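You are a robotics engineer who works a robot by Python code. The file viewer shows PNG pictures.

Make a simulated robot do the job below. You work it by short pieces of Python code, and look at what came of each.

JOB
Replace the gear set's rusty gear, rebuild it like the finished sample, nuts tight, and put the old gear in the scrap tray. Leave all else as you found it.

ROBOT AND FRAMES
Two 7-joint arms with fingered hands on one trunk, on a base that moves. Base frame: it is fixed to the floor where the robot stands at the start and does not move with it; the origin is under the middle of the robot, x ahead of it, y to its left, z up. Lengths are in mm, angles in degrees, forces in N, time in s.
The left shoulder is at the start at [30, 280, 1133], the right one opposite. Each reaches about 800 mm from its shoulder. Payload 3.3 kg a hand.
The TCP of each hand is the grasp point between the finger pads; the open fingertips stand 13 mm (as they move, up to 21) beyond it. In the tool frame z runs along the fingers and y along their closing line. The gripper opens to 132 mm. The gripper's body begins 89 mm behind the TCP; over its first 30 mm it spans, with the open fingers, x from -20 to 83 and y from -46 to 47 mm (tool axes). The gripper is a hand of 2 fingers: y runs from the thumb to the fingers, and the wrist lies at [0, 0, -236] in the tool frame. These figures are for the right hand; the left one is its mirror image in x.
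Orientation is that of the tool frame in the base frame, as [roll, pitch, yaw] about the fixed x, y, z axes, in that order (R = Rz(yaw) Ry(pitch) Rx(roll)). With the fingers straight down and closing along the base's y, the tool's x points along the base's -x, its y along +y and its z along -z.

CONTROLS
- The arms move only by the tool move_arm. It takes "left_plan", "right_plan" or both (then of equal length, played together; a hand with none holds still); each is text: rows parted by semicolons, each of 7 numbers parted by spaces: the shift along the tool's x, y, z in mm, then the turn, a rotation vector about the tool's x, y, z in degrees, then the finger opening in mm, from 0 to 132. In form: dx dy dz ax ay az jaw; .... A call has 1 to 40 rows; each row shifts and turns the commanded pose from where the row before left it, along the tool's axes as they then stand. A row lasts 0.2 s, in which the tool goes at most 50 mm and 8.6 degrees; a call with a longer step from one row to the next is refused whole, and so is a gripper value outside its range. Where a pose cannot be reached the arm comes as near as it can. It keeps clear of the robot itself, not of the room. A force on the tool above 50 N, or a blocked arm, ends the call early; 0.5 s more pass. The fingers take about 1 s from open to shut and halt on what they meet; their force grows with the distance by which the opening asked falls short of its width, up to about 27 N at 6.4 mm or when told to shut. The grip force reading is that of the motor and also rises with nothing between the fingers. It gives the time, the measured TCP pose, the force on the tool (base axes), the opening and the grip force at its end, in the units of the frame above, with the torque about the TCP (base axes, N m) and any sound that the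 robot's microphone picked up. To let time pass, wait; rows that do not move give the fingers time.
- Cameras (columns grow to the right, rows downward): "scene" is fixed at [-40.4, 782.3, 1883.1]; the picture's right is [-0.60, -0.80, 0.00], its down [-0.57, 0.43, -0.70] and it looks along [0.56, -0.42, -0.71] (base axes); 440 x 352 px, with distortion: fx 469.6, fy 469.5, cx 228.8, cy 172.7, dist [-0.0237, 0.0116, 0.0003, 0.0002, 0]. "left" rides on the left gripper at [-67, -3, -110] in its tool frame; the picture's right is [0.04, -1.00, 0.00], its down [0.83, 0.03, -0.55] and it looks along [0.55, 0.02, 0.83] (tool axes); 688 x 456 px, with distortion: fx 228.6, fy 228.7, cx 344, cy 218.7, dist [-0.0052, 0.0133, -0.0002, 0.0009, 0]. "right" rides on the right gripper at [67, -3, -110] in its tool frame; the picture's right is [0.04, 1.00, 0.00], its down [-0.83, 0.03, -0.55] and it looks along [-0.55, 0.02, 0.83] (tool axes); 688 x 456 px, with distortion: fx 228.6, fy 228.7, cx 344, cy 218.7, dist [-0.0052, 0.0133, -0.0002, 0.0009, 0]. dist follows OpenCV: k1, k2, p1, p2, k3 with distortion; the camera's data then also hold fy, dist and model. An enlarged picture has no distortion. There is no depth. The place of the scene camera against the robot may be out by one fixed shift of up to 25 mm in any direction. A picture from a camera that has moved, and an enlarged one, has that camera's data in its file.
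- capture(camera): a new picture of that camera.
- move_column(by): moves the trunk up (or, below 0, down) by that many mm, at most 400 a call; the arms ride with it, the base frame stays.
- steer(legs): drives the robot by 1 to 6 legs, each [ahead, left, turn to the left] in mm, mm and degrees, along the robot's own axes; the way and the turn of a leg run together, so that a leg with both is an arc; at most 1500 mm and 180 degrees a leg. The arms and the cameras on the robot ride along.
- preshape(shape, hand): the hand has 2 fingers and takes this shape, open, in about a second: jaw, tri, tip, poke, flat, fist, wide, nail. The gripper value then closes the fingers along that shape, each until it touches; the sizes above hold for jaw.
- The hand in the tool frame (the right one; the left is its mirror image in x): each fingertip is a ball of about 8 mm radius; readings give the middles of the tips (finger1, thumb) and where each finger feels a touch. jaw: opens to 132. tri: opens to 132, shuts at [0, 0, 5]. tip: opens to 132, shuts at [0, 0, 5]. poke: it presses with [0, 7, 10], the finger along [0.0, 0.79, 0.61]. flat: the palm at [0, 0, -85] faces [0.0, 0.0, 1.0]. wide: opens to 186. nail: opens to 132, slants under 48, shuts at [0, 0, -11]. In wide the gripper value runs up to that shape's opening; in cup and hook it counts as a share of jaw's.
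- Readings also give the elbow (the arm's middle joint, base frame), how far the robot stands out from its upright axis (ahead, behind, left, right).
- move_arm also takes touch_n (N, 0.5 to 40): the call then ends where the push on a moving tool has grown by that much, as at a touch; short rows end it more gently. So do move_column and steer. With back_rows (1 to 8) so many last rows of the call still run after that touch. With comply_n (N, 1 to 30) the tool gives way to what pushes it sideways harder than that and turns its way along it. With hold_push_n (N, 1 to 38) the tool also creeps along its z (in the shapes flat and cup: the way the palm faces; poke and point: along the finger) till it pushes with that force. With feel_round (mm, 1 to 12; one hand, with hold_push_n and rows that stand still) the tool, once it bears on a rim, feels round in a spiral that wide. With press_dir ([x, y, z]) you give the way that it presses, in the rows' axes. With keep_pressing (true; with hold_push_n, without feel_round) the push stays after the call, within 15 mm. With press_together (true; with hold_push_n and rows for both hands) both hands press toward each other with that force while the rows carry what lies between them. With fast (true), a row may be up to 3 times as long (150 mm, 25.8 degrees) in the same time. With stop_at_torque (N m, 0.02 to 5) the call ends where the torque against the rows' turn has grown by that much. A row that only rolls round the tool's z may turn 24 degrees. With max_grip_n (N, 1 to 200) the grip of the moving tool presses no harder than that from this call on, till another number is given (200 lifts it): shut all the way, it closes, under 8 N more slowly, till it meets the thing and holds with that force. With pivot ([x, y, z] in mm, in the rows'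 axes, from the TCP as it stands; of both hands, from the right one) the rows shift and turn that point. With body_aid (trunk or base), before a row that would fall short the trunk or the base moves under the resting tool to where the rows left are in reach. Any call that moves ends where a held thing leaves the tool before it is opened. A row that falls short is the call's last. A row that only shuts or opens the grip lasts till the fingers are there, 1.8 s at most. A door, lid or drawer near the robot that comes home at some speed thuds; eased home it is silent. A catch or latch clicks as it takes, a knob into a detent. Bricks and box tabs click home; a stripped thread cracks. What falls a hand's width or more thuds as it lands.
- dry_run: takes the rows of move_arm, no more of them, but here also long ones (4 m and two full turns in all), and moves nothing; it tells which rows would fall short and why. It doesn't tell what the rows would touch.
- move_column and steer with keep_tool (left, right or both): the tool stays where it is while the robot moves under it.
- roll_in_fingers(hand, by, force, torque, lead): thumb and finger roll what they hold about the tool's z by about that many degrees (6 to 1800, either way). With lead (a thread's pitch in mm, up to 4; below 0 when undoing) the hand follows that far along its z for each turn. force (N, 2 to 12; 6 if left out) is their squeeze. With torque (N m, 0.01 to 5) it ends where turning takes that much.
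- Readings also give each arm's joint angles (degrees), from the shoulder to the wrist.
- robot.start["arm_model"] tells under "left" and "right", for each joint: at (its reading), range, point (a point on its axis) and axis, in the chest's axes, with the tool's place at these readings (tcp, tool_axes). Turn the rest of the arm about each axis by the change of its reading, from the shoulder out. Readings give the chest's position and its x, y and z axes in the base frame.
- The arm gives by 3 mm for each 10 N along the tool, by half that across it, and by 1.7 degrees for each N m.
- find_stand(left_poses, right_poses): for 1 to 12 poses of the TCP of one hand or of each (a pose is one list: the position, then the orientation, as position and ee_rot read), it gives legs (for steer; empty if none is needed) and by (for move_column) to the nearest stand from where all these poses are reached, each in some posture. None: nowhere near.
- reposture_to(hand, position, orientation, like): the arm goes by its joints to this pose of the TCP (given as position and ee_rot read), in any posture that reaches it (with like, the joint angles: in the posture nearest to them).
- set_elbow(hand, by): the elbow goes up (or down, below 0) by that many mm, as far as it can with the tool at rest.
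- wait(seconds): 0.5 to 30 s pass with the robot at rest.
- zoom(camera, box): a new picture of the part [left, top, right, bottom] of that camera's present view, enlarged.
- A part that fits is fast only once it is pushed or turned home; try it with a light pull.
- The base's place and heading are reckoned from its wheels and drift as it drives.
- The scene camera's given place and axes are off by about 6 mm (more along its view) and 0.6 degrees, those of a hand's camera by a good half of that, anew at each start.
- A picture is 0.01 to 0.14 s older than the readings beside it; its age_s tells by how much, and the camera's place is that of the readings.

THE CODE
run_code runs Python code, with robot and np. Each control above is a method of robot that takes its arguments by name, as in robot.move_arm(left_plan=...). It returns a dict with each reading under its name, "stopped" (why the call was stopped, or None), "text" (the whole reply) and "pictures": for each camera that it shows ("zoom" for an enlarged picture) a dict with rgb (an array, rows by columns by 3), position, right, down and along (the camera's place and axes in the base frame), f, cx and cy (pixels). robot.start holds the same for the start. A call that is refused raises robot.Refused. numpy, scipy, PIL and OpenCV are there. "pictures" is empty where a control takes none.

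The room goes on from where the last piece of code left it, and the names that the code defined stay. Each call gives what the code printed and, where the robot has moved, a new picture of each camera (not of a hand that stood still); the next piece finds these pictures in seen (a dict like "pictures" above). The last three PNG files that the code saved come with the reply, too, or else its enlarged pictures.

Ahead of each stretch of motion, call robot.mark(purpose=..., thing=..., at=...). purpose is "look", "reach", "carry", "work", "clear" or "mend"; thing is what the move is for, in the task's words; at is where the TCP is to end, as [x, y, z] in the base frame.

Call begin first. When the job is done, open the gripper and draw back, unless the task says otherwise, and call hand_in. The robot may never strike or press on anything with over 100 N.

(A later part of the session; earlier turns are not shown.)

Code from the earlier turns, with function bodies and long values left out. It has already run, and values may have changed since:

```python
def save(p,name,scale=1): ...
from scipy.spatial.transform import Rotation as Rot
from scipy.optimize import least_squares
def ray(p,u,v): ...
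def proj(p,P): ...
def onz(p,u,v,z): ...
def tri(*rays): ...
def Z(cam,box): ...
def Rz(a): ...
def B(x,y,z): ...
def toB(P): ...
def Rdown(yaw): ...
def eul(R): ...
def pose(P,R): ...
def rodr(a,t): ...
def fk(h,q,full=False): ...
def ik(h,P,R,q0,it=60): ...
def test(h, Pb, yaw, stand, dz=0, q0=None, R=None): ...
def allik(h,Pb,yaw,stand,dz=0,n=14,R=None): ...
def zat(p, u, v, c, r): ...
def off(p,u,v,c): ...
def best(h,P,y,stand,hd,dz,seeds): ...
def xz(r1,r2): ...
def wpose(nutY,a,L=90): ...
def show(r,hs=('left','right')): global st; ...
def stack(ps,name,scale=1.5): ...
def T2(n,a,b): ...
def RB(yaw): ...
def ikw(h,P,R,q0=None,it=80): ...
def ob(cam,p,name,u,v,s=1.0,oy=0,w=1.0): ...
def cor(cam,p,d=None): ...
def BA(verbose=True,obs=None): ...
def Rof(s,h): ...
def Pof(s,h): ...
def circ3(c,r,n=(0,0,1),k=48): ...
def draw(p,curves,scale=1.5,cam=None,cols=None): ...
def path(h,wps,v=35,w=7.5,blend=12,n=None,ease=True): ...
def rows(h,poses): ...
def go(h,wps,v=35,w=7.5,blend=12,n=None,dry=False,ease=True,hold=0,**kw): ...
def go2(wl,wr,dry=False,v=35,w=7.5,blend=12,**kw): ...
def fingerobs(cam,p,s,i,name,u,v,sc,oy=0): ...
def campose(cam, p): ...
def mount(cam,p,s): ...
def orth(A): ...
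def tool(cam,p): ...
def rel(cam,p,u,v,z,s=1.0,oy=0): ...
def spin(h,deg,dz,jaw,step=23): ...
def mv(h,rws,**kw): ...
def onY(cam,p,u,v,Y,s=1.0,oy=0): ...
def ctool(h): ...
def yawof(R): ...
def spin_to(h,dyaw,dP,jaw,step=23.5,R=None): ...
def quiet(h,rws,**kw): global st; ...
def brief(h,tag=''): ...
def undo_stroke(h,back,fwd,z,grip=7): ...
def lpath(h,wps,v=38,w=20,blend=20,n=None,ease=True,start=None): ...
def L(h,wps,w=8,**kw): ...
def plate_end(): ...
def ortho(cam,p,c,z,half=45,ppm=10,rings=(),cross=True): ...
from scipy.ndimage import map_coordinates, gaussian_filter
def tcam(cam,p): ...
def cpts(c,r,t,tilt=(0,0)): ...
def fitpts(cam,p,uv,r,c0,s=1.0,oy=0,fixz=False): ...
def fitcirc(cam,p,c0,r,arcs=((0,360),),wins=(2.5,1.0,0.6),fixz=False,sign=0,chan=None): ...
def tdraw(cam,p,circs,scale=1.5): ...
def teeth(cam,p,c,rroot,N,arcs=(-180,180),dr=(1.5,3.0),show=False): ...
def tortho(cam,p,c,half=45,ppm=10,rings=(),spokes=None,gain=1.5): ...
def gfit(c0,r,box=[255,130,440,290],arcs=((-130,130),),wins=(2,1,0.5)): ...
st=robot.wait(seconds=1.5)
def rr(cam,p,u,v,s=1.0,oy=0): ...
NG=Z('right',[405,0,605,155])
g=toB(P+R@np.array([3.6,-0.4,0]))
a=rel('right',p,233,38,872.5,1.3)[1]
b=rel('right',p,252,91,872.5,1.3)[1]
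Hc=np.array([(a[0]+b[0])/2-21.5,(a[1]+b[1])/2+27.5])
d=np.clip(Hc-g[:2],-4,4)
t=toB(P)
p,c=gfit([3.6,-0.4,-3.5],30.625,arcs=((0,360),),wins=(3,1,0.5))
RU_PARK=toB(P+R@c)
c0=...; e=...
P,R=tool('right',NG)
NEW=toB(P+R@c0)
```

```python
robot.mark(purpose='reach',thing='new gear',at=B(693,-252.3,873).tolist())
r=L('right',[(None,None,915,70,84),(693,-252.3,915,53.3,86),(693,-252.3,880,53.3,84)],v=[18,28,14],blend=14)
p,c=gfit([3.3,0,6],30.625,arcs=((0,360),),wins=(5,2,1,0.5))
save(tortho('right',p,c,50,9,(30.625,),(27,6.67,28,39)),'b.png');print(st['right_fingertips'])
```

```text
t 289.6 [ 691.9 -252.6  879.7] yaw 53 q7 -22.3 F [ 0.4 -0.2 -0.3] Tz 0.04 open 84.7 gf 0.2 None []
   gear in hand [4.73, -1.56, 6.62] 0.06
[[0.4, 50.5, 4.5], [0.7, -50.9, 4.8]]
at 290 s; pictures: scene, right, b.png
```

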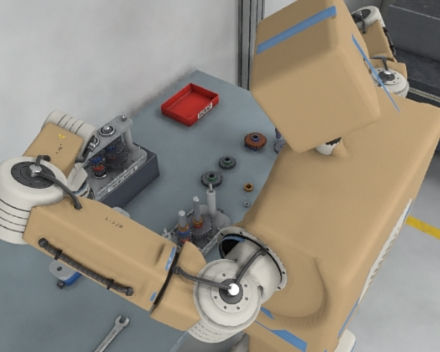

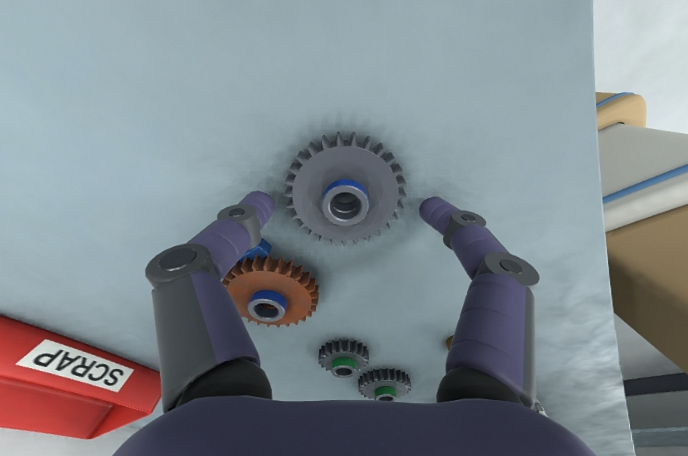

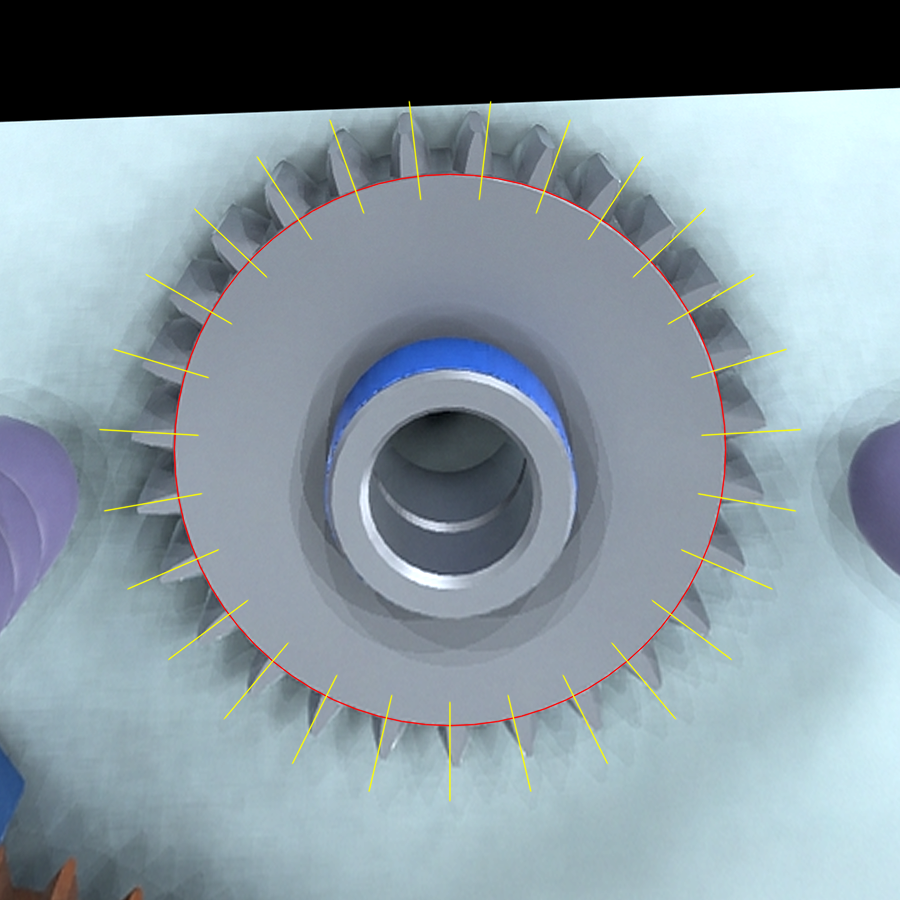

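```python
r=quiet('right',['1.4 -1.2 3 0 0 -1.3 82']+['0 0 2.5 0 0 0 82']*3,touch_n=3);brief('right');print(st['right_fingertips'])
p,c=gfit([3.3,0,0],30.625,arcs=((0,360),),wins=(3,1,0.5))
r=quiet('right',['0 0 0 0 0 0 0']*3,max_grip_n=200,hold_push_n=5);brief('right');print(st['right_fingertips'])
p1,c1=gfit(c,30.625,arcs=((0,360),),wins=(3,1,0.5))
robot.mark(purpose='carry',thing='new gear',at=B(709.5,170,935).tolist())
r=quiet('right',['0 0 -3 0 0 0 0','0 0 -5 0 0 0 0','0 0 -5 0 0 0 0']);brief('right');print(st['right_fingertips'])
p2,c2=gfit(c1,30.625,arcs=((0,360),),wins=(3,1,0.5))
save(np.vstack([tdraw('right',p1,[(c1,30.625)],1.2),tdraw('right',p2,[(c2,30.625)],1.2)]),'a.png')
```

```text
STOP stopped in row 4 (right hand): the force on the tool changed by as much as was asked; the commanded pose now lies on the row's line, as far along as the tool got
 t 291.0 [ 692.  -254.2  873.8] yaw 54 q7 -24.3 F [-0.7  0.3 -0.5] Tz -0.01 open 82.1 gf 0.1 None []
[[0.4, 50.5, 4.5], [-0.4, -49.2, 4.0]]
   gear in hand [3.15, -0.27, 0.65] 0.06
 t 292.9 [ 691.7 -254.   872.6] yaw 55 q7 -24.5 F [-0.6 -0.8  6. ] Tz -0.01 open 62.2 gf 27.5 [[-0.8, 36.3, 4.9], [0.0, -35.4, 3.9]] []
[[0.0, 38.5, 4.9], [-0.5, -40.2, 3.6]]
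   gear in hand [3.29, 0.11, -0.32] 0.07
 t 294.0 [ 691.  -252.2  884.7] yaw 54 q7 -23.9 F [-0.3 -0.3 -2.4] Tz 0.03 open 62.2 gf 27.0 [[0.4, 36.1, 4.5], [0.0, -35.6, 3.8]] []
[[0.4, 38.5, 5.2], [-0.5, -40.2, 3.6]]
   gear in hand [3.51, 0.19, -0.3] 0.14
at 294 s; pictures: scene, right, a.png
```

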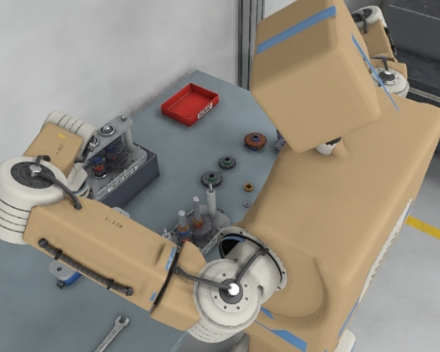

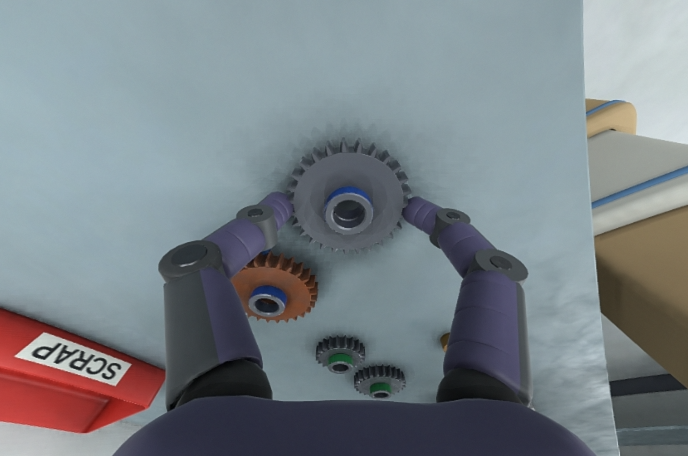

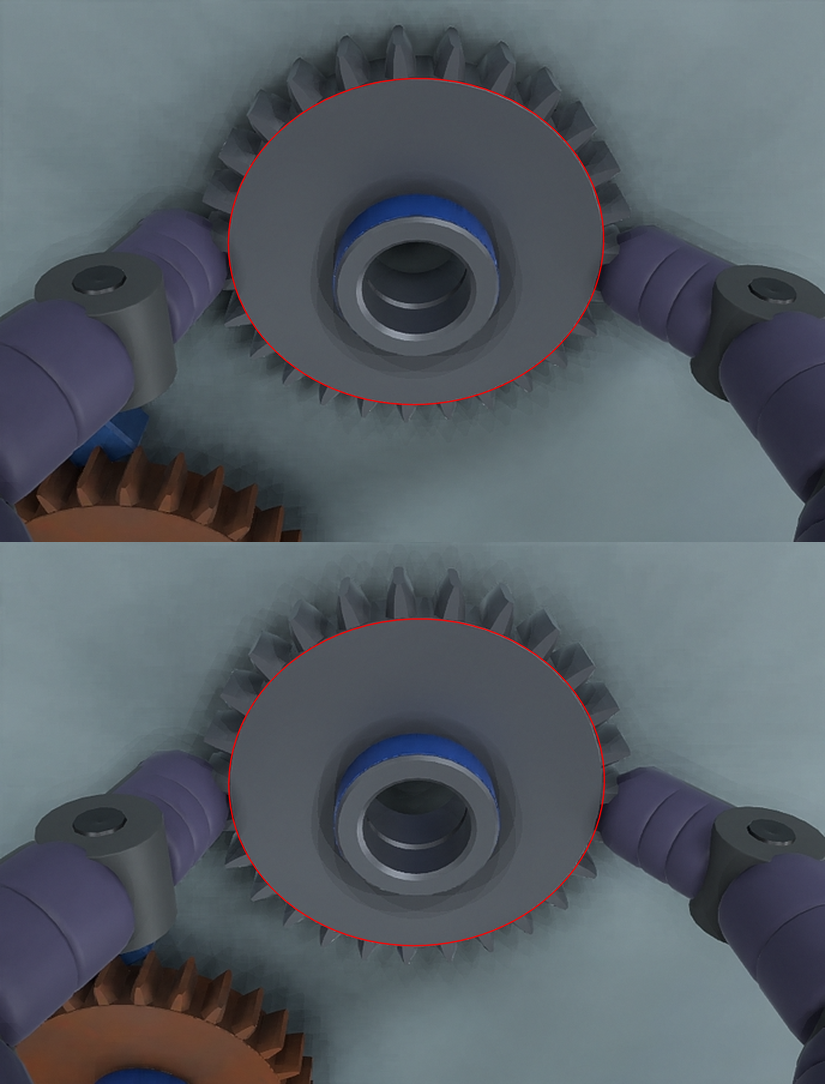

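```python
def fitgear(p,c0,rroot,tilt0=(0,0),arcs=((0,360),),wins=(1.5,0.6,0.4),cam='right',hubarcs=((110,250),),verbose=True):
    """6-dof pose from the root circle, the hub's top rim and the bore's chamfer"""
    q=tcam(cam,p);g=gaussian_filter(p['rgb'].astype(float).mean(2),1.0);x=np.r_[c0,tilt0];o=q['position']
    feats=[(rroot,0.0,arcs)]+[(r,z,a) for r,z,a in HUBF]
    for w in wins:
        Rr=Rot.from_rotvec(np.radians([x[3],x[4],0])).as_matrix();E=[]
        for r,z,ar in feats:
            t=np.radians(np.concatenate([np.arange(a,b,3.) for a,b in ar]));ww=w if z==0 else min(w,0.5);ds=np.linspace(-ww,ww,31)
            f=lambda rr_: x[:3]+np.c_[rr_*np.cos(t),rr_*np.sin(t),z+0*t]@Rr.T
            prof=np.array([map_coordinates(g,proj(q,f(r+d))[:,::-1].T,order=1,mode='nearest') for d in ds])
            i=np.abs(np.gradient(prof,axis=0)).argmax(0);E.append((r,z,f(r+ds[i])-o))
        def res(y):
            Rr=Rot.from_rotvec(np.radians([y[3],y[4],0])).as_matrix();oo=Rr.T@(o-y[:3]);out=[]
            for r,z,D in E:
                Dl=D@Rr;X=oo+Dl*((z-oo[2])/Dl[:,2])[:,None];out.append(np.linalg.norm(X[:,:2],axis=1)-r)
            return np.concatenate(out)
        so=least_squares(res,x,loss='cauchy',f_scale=0.12);x=so.x
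    if verbose: print('   pose',np.round(x,2).tolist(),round(float(np.median(np.abs(so.fun))),2))
    return x
HUBF=[]
x1=fitgear(p1,c1,30.625);x2=fitgear(p2,c2,30.625)
st=robot.wait(seconds=1.0)
p3=Z('right',[255,130,440,290]);x3=fitgear(p3,c2,30.625)
```

```text
pose [3.2, 0.14, -0.11, 0.13, -0.35] 0.07
   pose [3.26, 0.2, 0.45, -0.13, -1.54] 0.07
   pose [3.28, 0.2, 0.42, -0.05, -1.55] 0.06
at 295 s; pictures: scene, 495_zoom.png
```

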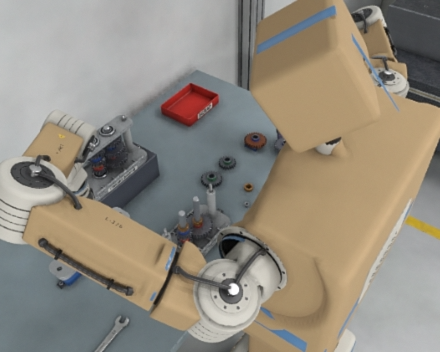

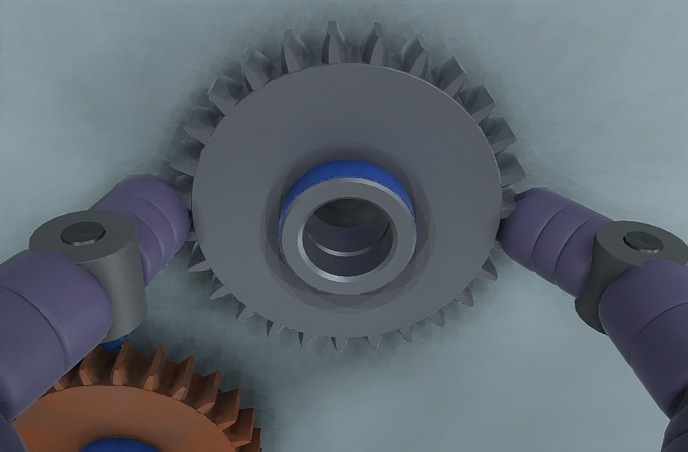

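```python
r=L('right',[(693,-235,920,57,0),(706,30,1031,80,0),(709.5,170,1030,86,0),(709.5,170,1024,86,0)],v=[16,26,24,8],blend=24)
p=Z('right',[255,130,440,290]);x=fitgear(p,x3[:3],30.625,x3[3:]);save(p,'a.png',1.5)
pf=robot.capture(camera='right')['pictures']['right']
pL=Z('left',[255,310,335,375]);save(pL,'b.png',1.5)
```

```text
t 300.3 [ 709.8  168.1 1022.2] yaw 86 q7 13.6 F [-0.6 -0.3 -2.8] Tz -0.02 open 61.5 gf 26.3 [[0.9, 35.0, 4.2], [-0.3, -36.5, 4.9]] []
   pose [3.17, -0.06, 0.86, 0.09, -2.76] 0.08
at 300 s; pictures: scene, right, a.png, b.png
```

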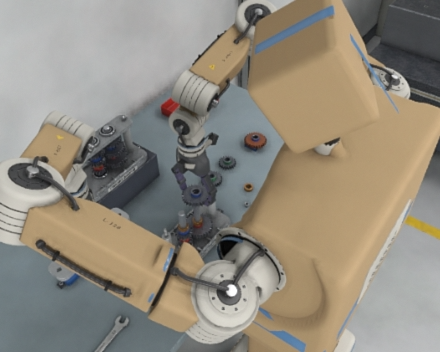

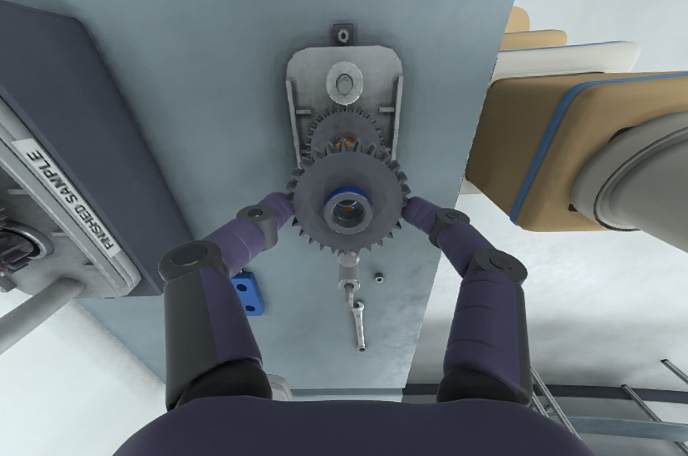

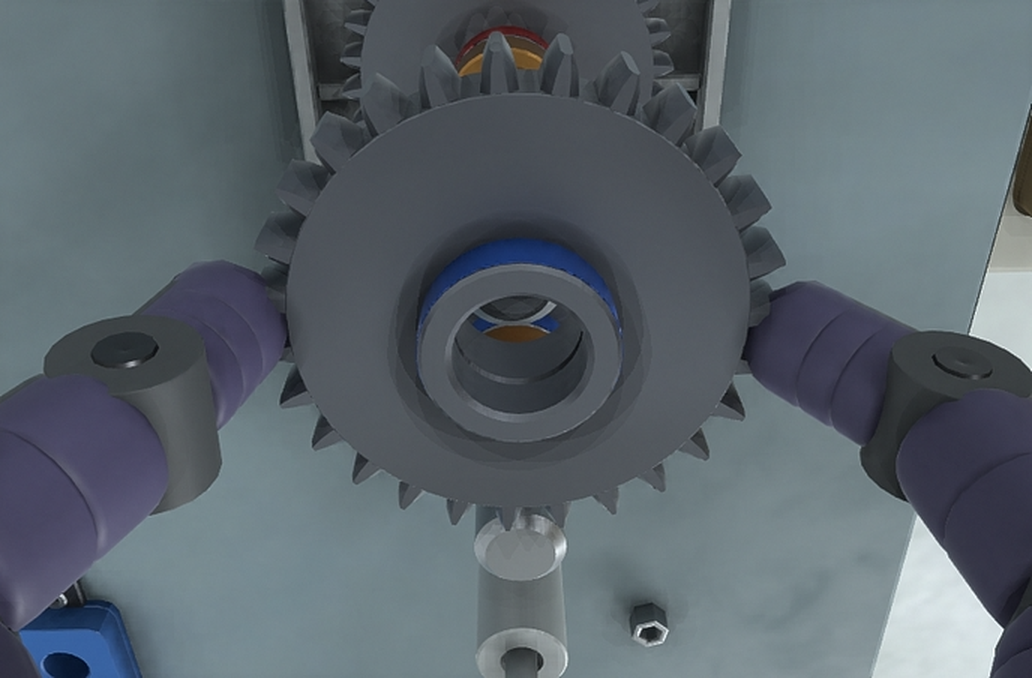

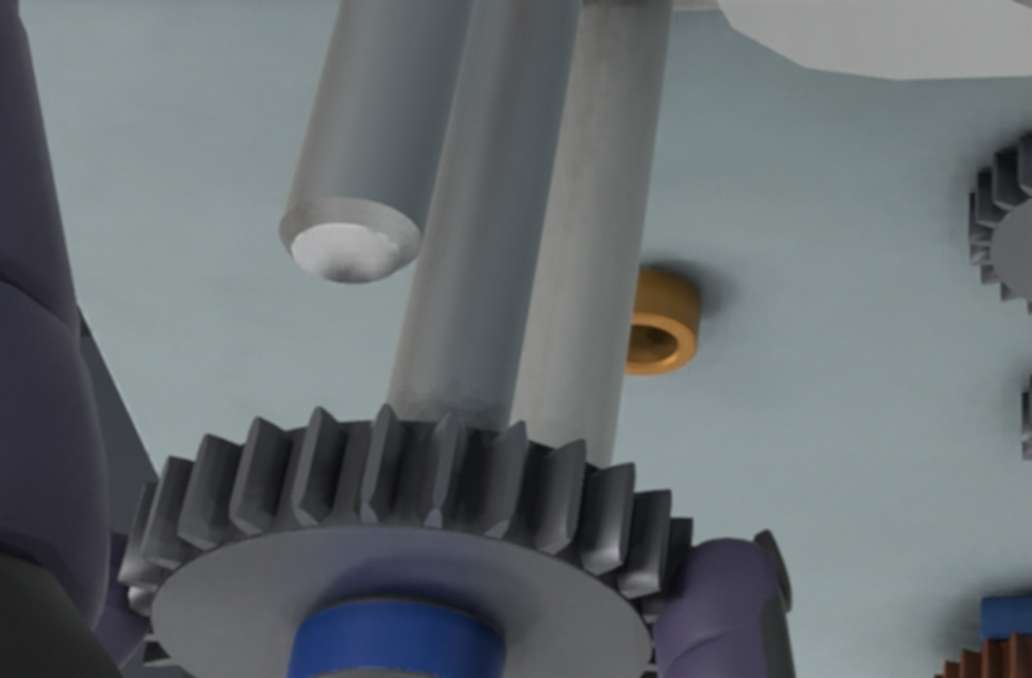

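```python
pb=Z('right',[326,190,372,222]);ps=Z('right',[325,60,365,105]);pl=Z('right',[328,245,372,280])
stack([pb,ps,pl],'a.png',1.1)
```

```text
at 300 s; pictures: a.png
```

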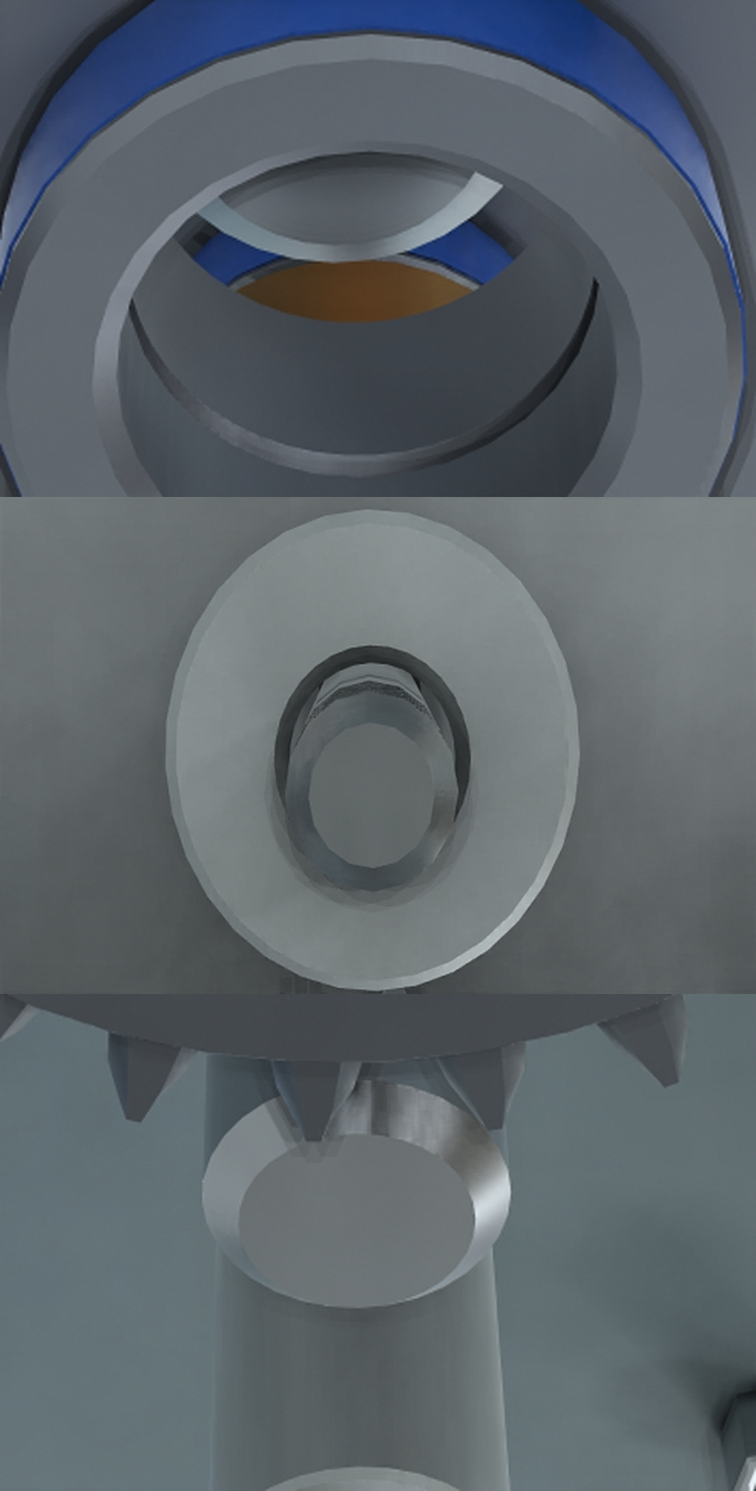

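```python
def tray_(cam,p,u,v,s=1.0,oy=0): return ray(tcam(cam,p),(u+.5)/s-.5,(v-oy+.5)/s-.5)
def atz(r,z): o,d=r;return o+d*(z-o[2])/d[2]
a=tray_('right',ps,372,795,1.1,497);b=tray_('right',pl,357,1221,1.1,994)
for z in (17,18,19,20):
    A=atz(a,z+1);Bq=atz(b,z);D=np.linalg.norm((A-Bq)[:2]);print(z,A,Bq,round(D,1),A+(Bq-A)*60.4/115.4)
print(fitpts('right',pl,[(239,1222),(475,1220),(357,1134),(357,1307)],6.3,[-52,0,18.5],1.1,994,fixz=True))
print(fitpts('right',pb,[(218,197),(280,233),(340,245),(420,228),(478,175)],6.3,[3,0,18.5],1.1,0,fixz=True))
print(fitpts('right',pb,[(199,213),(260,249),(340,262),(440,240),(503,185)],8.4,[3,0,20.6],1.1,0,fixz=True))
print('bore bottom',x[:3]+Rot.from_rotvec(np.radians([x[3],x[4],0])).apply([0,0,12]))
```

```text
17 [60.4 -4.2 18. ] [-54.1   3.5  17. ] 114.8 [ 0.4 -0.2 17.5]
18 [60.3 -4.2 19. ] [-55.1   3.6  18. ] 115.7 [-0.1 -0.1 18.5]
19 [60.2 -4.2 20. ] [-56.1   3.6  19. ] 116.6 [-0.6 -0.1 19.5]
20 [60.2 -4.2 21. ] [-57.    3.7  20. ] 117.5 [-1.2 -0.  20.5]
(array([-55.7,   3.6,  18.5]), array([0.1, 0.1, 0.1, 0.1]))
(array([-0.4, -0.3, 18.5]), array([ 0.1, -0.1, -0.1,  0.1,  0.1]))
(array([-0.3, -0.4, 20.6]), array([-0. ,  0. , -0. ,  0.1, -0.1]))
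bore bottom [ 2.6 -0.1 12.8]
at 300 s; pictures: none, as the robot has not moved
```

```python
r=quiet('right',['-2.7 -0.2 2.5 0 0 0 0']);brief('right')
p=Z('right',[255,130,440,290]);x=fitgear(p,x[:3],30.625,x[3:])
pb=Z('right',[326,190,372,222]);ps=Z('right',[325,55,365,100]);pl=Z('right',[328,245,372,280])
stack([pb,ps,pl],'a.png',1.1)
```

```text
t 300.8 [ 709.4  171.7 1020. ] yaw 86 q7 13.4 F [ 0.3  0.1 -4. ] Tz 0.02 open 61.5 gf 27.6 [[0.6, 34.8, 4.8], [0.3, -35.5, 3.9]] []
   pose [3.14, -0.05, 0.9, 0.13, -2.99] 0.09
at 301 s; pictures: scene, a.png
```

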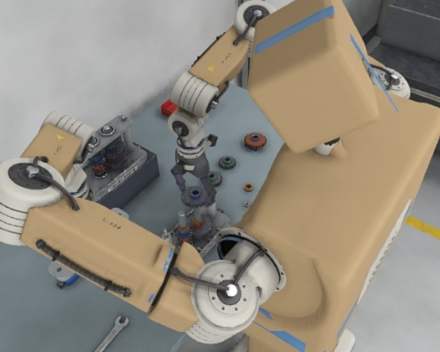

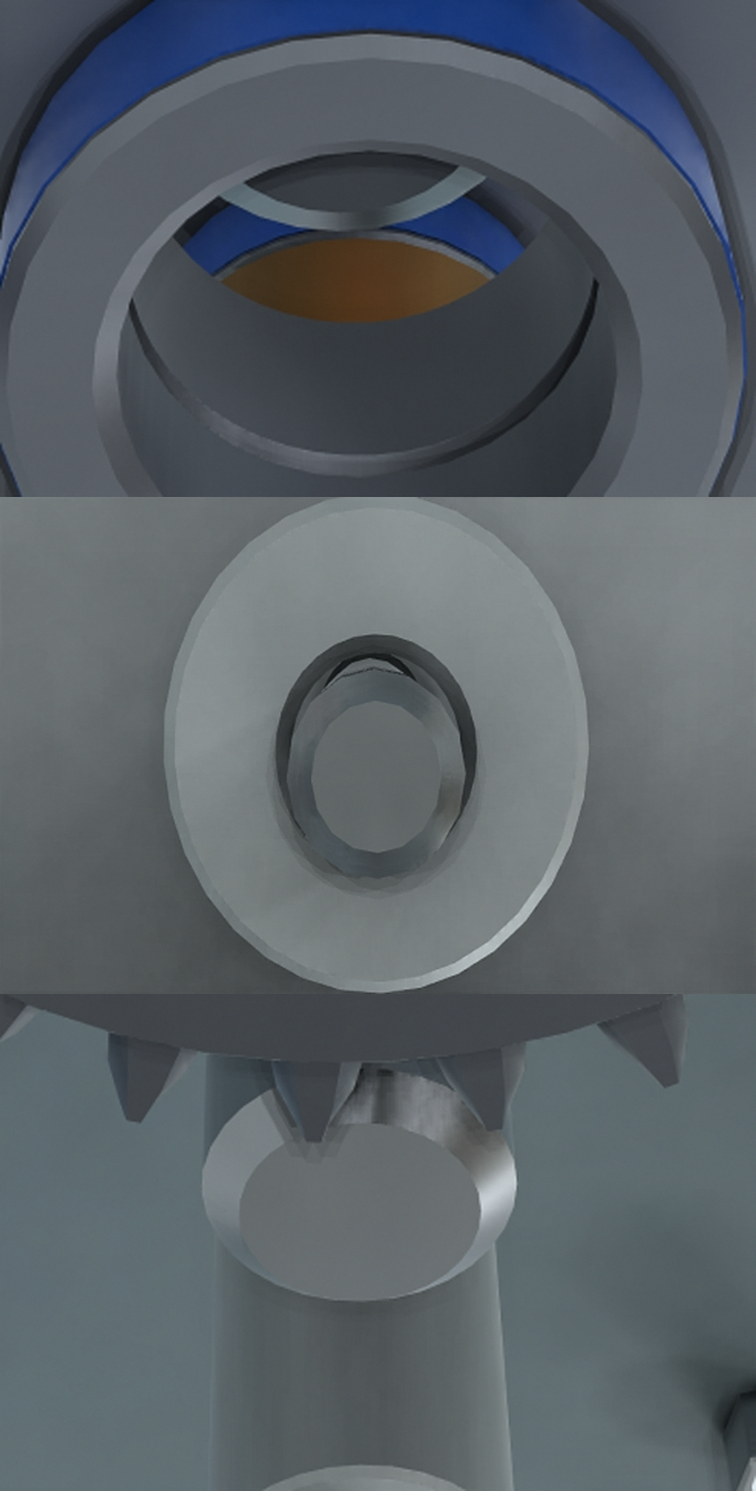

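```python
def two(a,b,D,dz,frac):
    from scipy.optimize import brentq
    f=lambda z: np.linalg.norm((atz(a,z+dz)-atz(b,z))[:2])-D
    z=brentq(f,-60,80);A=atz(a,z+dz);Bq=atz(b,z);m=A+(Bq-A)*frac;m[2]=z;return m
S=two(tray_('right',ps,376,776,1.1,497),tray_('right',pl,360,1212,1.1,994),115.4,1,60.4/115.4);print(S)
print(fitpts('right',pb,[(243,181),(300,206),(355,213),(410,200),(461,165)],6.3,[3,0,S[2]],1.1,0,fixz=True))
bb=x[:3]+Rot.from_rotvec(np.radians([x[3],x[4],0])).apply([0,0,12]);print(bb)
d=S-bb;print(d)
if np.linalg.norm(d[:2])<1.5:
    robot.mark(purpose='work',thing='new gear onto its shaft',at=B(709.5,170.5,936).tolist())
    r=quiet('right',['%.1f %.1f 1.5 0 0 0 0'%(d[0],d[1])]+['0 0 2 0 0 0 0']*4+['0 0 3 0 0 0 0']*4,touch_n=4);brief('right')
    p=Z('right',[255,130,440,290]);x=fitgear(p,x[:3],30.625,x[3:]);save(p,'a.png',1.3)
```

```text
[ 2.9 -0.1 15.4]
(array([ 3. , -0.4, 15.4]), array([ 0. , -0.1,  0. ,  0. , -0. ]))
[ 2.5 -0.1 12.9]
[ 0.4 -0.1  2.5]
 t 303.0 [710.2 170.6 998.6] yaw 86 q7 13.0 F [-0.3 -0.3 -4.5] Tz 0.04 open 61.5 gf 27.4 [[0.1, 34.2, 4.7], [0.4, -35.9, 4.5]] []
   pose [3.18, -0.06, 0.82, 0.01, -2.37] 0.08
at 303 s; pictures: scene, right, a.png
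```

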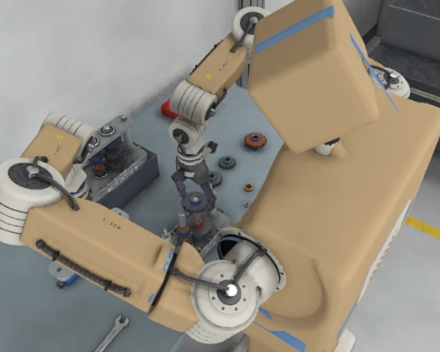

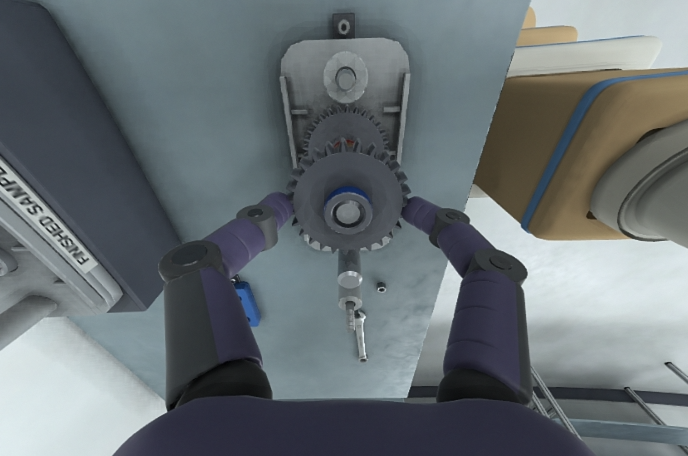

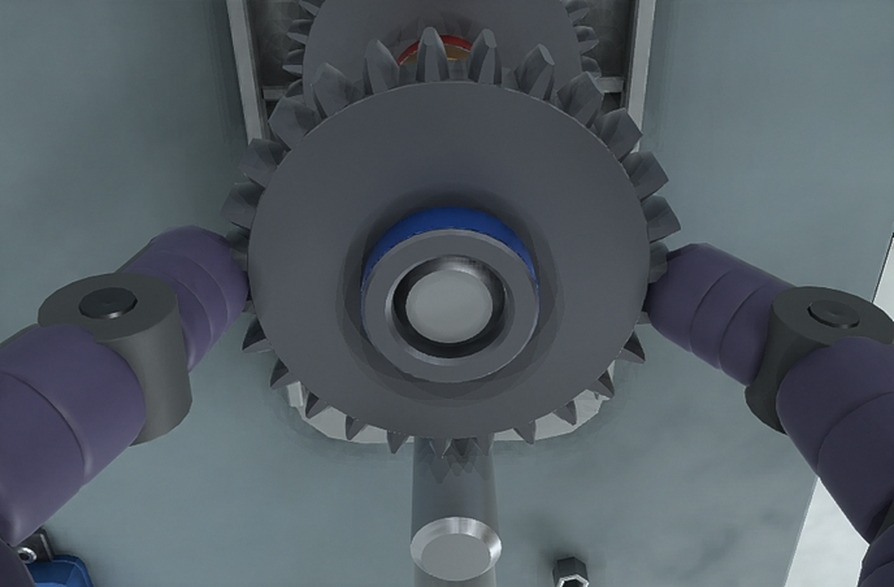

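```python
r=quiet('right',['0 0 5 0 0 0 0']*9+['0 0 2 0 0 0 0'],touch_n=4);brief('right')
p=Z('right',[255,130,440,290]);x=fitgear(p,x[:3],30.625,x[3:],arcs=((-130,130),));save(p,'a.png',1.5)
pL=Z('left',[272,280,327,325]);save(pL,'b.png',1.6)
```

```text
t 305.3 [709.5 171.3 951.9] yaw 86 q7 11.3 F [-0. -2. -3.] Tz 0.0 open 61.5 gf 27.1 [[-0.3, 35.0, 4.3], [0.1, -36.6, 3.9]] []
   pose [3.03, -0.06, 0.96, -0.16, -2.2] 0.07
at 305 s; pictures: scene, right, a.png, b.png
```

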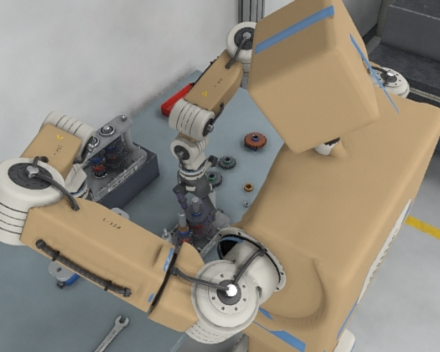

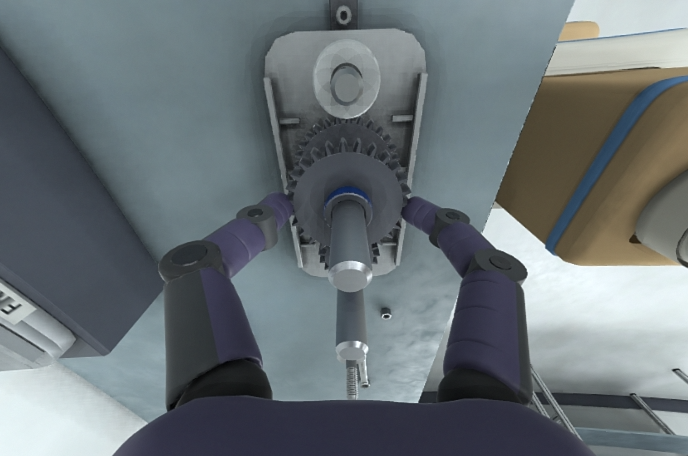

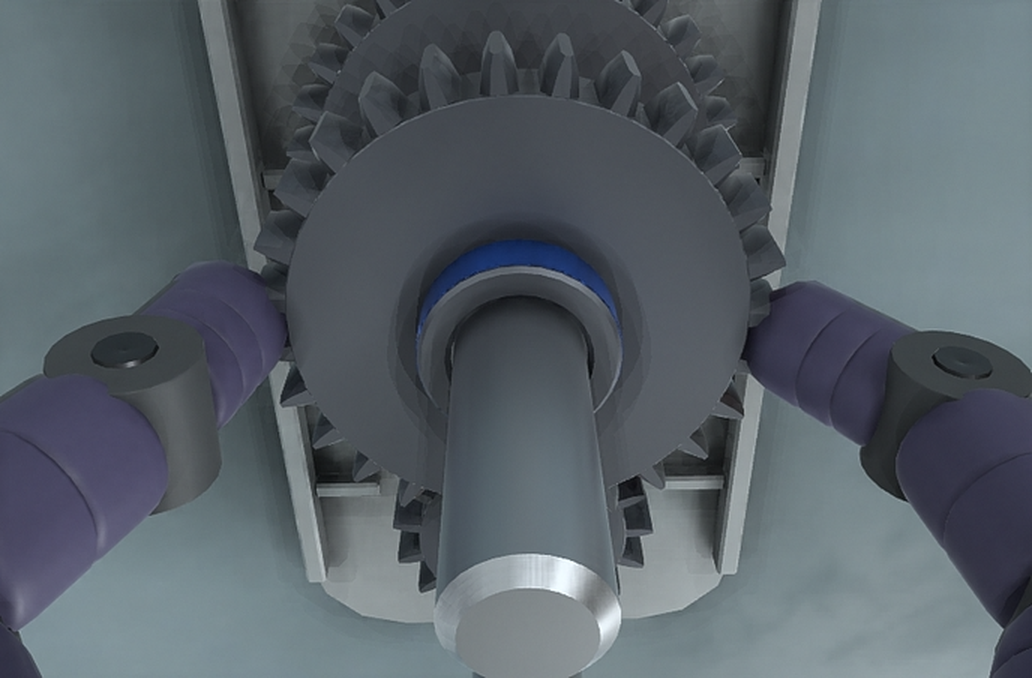

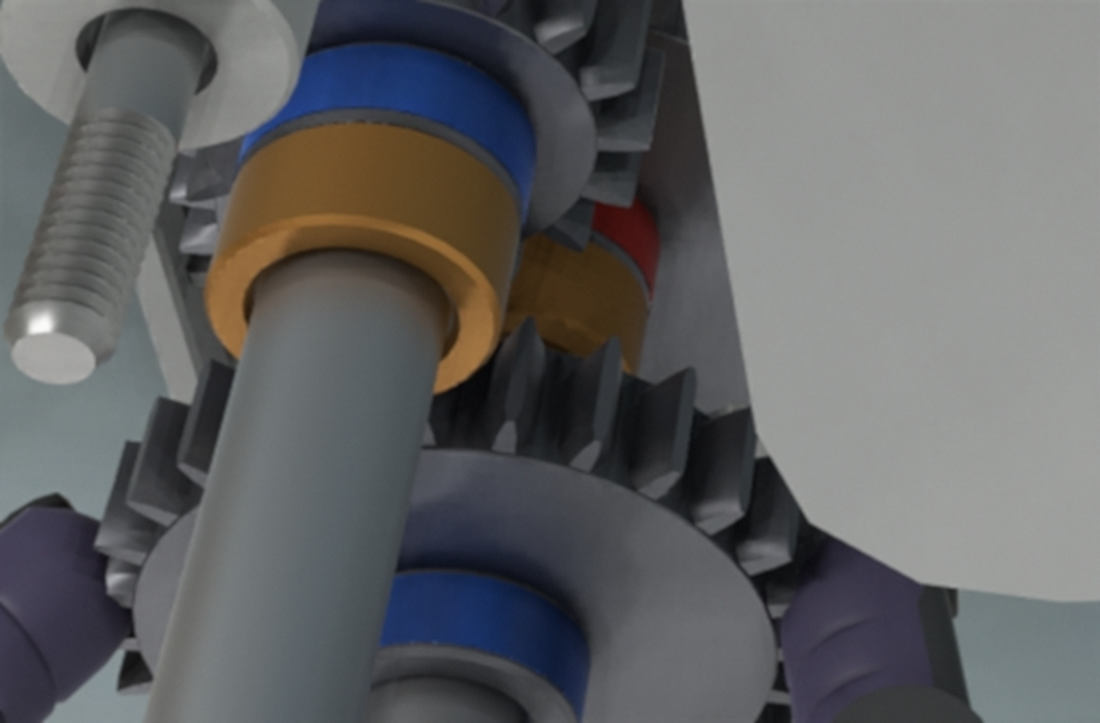

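```python
r=quiet('right',['0.7 0 2.5 0 0 0 0']+['0 0 2.5 0 0 0 0']*8,touch_n=6);brief('right')
p=Z('right',[255,130,440,290]);x=fitgear(p,x[:3],30.625,x[3:],arcs=((-130,130),));save(p,'a.png',1.5)
P,R=tool('right',p);print(toB(P+R@x[:3]))
pL=Z('left',[272,280,327,325]);save(pL,'b.png',1.6)
```

```text
STOP stopped in row 9 (right hand): the force on the tool changed by as much as was asked; the commanded pose now lies on the row's line, as far along as the tool got
 t 307.7 [708.1 169.7 935.5] yaw 86 q7 10.5 F [-0.5 -1.1  0.2] Tz -0.02 open 61.4 gf 27.0 [[0.6, 34.2, 5.7], [0.4, -36.1, 4.5]] []
   pose [3.01, -0.09, 0.72, -0.16, -1.15] 0.07
[708.  166.7 934.8]
at 308 s; pictures: scene, right, a.png, b.png
```

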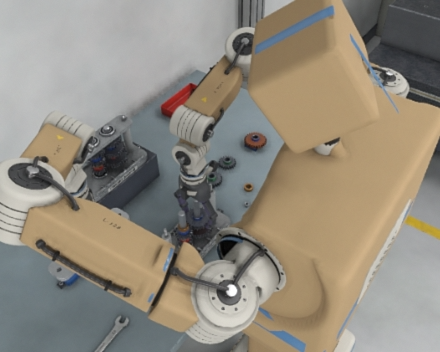

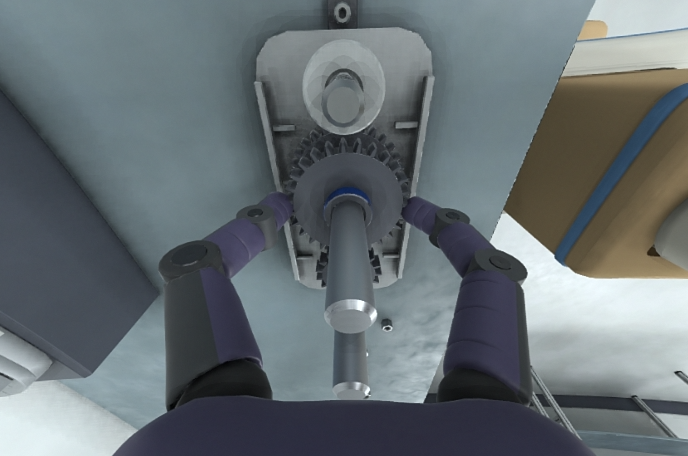

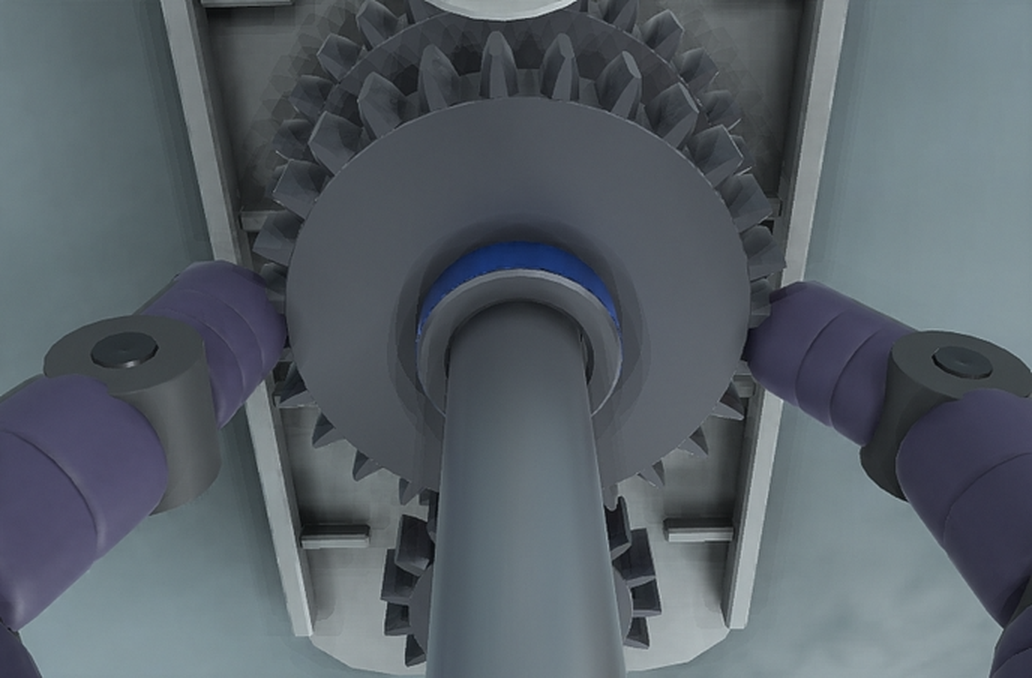

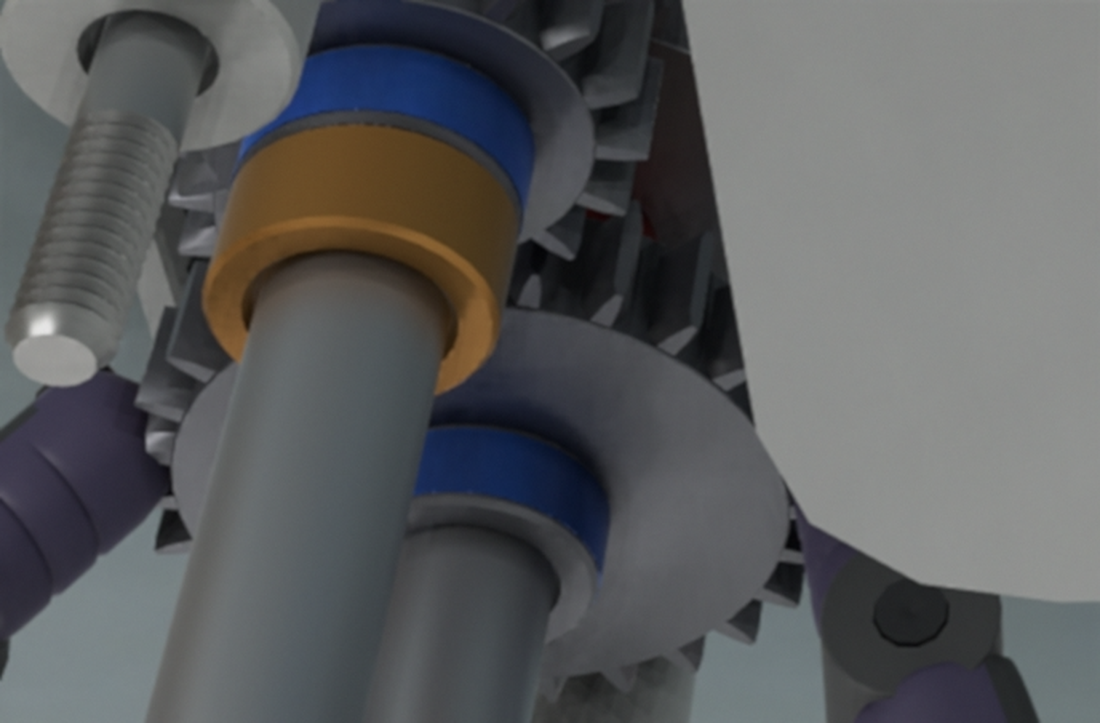

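```python
robot.mark(purpose='clear',thing='new gear',at=B(709,169,1030).tolist())
r=quiet('right',['0 0 0 0 0 0 84'])
robot.mark(purpose='reach',thing='brass spacer',at=B(692.5,-48,874).tolist())
r=L('right',[(709,169,1000,88,82),(709,165,1034,90,70),(700,40,1032,90,46),(692.5,-48,950,90,38),(692.5,-48,880,90,36)],v=[25,25,38,38,22],blend=18)
p=Z('right',[290,160,410,260]);c,e=fitcirc('right',p,[0,0,7],12.5,arcs=((60,300),),wins=(4,2,1,0.5),chan=(1,0,-1));print(c,e)
save(tdraw('right',p,[(c,12.5)],1.2),'a.png');print(plate_end()[0])
```

```text
t 313.2 [694.2 -47.9 880.5] yaw 90 q7 -16.9 F [-0.7 -1.1  0.6] Tz 0.03 open 34.9 gf 0.1 None []
[0.2 1.6 4.9] 0.03
317
at 313 s; pictures: scene, right, a.png
```

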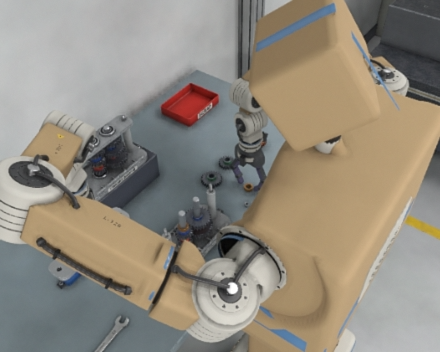

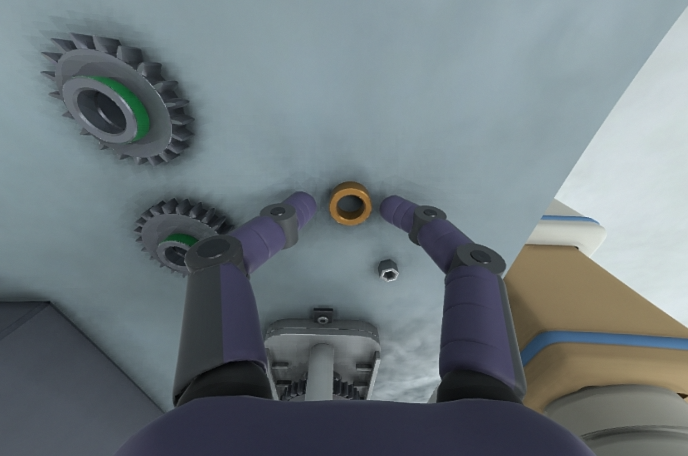

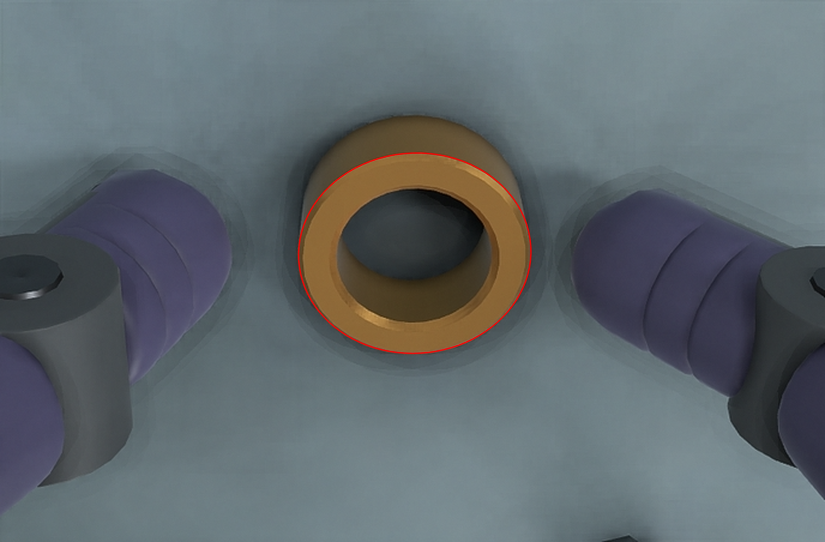

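```python
r=quiet('right',['-2.0 1.6 3 0 0 0 34']+['0 0 2.5 0 0 0 34']*3,touch_n=2.5);brief('right')
p=Z('right',[290,160,410,260]);c,e=fitcirc('right',p,[0.5,0,1.5],12.8,arcs=((60,300),),wins=(3,1,0.5),chan=(1,0,-1));print(c,e)
r=quiet('right',['0 0 0 0 0 0 0']*2,max_grip_n=7,hold_push_n=2);brief('right')
p1=Z('right',[290,160,410,260]);c1,e=fitcirc('right',p1,c,12.8,arcs=((-40,40),(130,230)),wins=(2,1,0.5),chan=(1,0,-1));print(c1,e)
robot.mark(purpose='carry',thing='brass spacer',at=B(709.5,168,956).tolist())
r=quiet('right',['0 0 -4 0 0 0 0','0 0 -8 0 0 0 0']);brief('right')
p2=Z('right',[290,160,410,260]);stack([p1,p2],'a.png',1.2)
```

```text
STOP stopped in row 4 (right hand): the force on the tool changed by as much as was asked; the commanded pose now lies on the row's line, as far along as the tool got
 t 314.5 [692.3 -46.3 873.2] yaw 90 q7 -17.1 F [-0.3 -0.3  1.9] Tz 0.02 open 35.5 gf 0.0 [[-0.3, 24.3, 14.2], None] []
[0.8 1.4 2. ] 0.02
 t 315.6 [692.  -46.2 872.9] yaw 90 q7 -17.1 F [-0.3  0.2 -0.1] Tz -0.02 open 23.9 gf 6.9 [[0.0, 12.5, 5.2], [0.5, -13.6, 4.5]] []
[ 0.8 -0.8  1.6] 0.05
 t 316.4 [692.2 -46.1 885.5] yaw 90 q7 -15.7 F [-0.5 -0.7 -1.4] Tz -0.01 open 23.5 gf 7.1 [[0.1, 11.8, 5.5], [-0.4, -13.9, 3.7]] []
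at 316 s; pictures: scene, right, a.png
```

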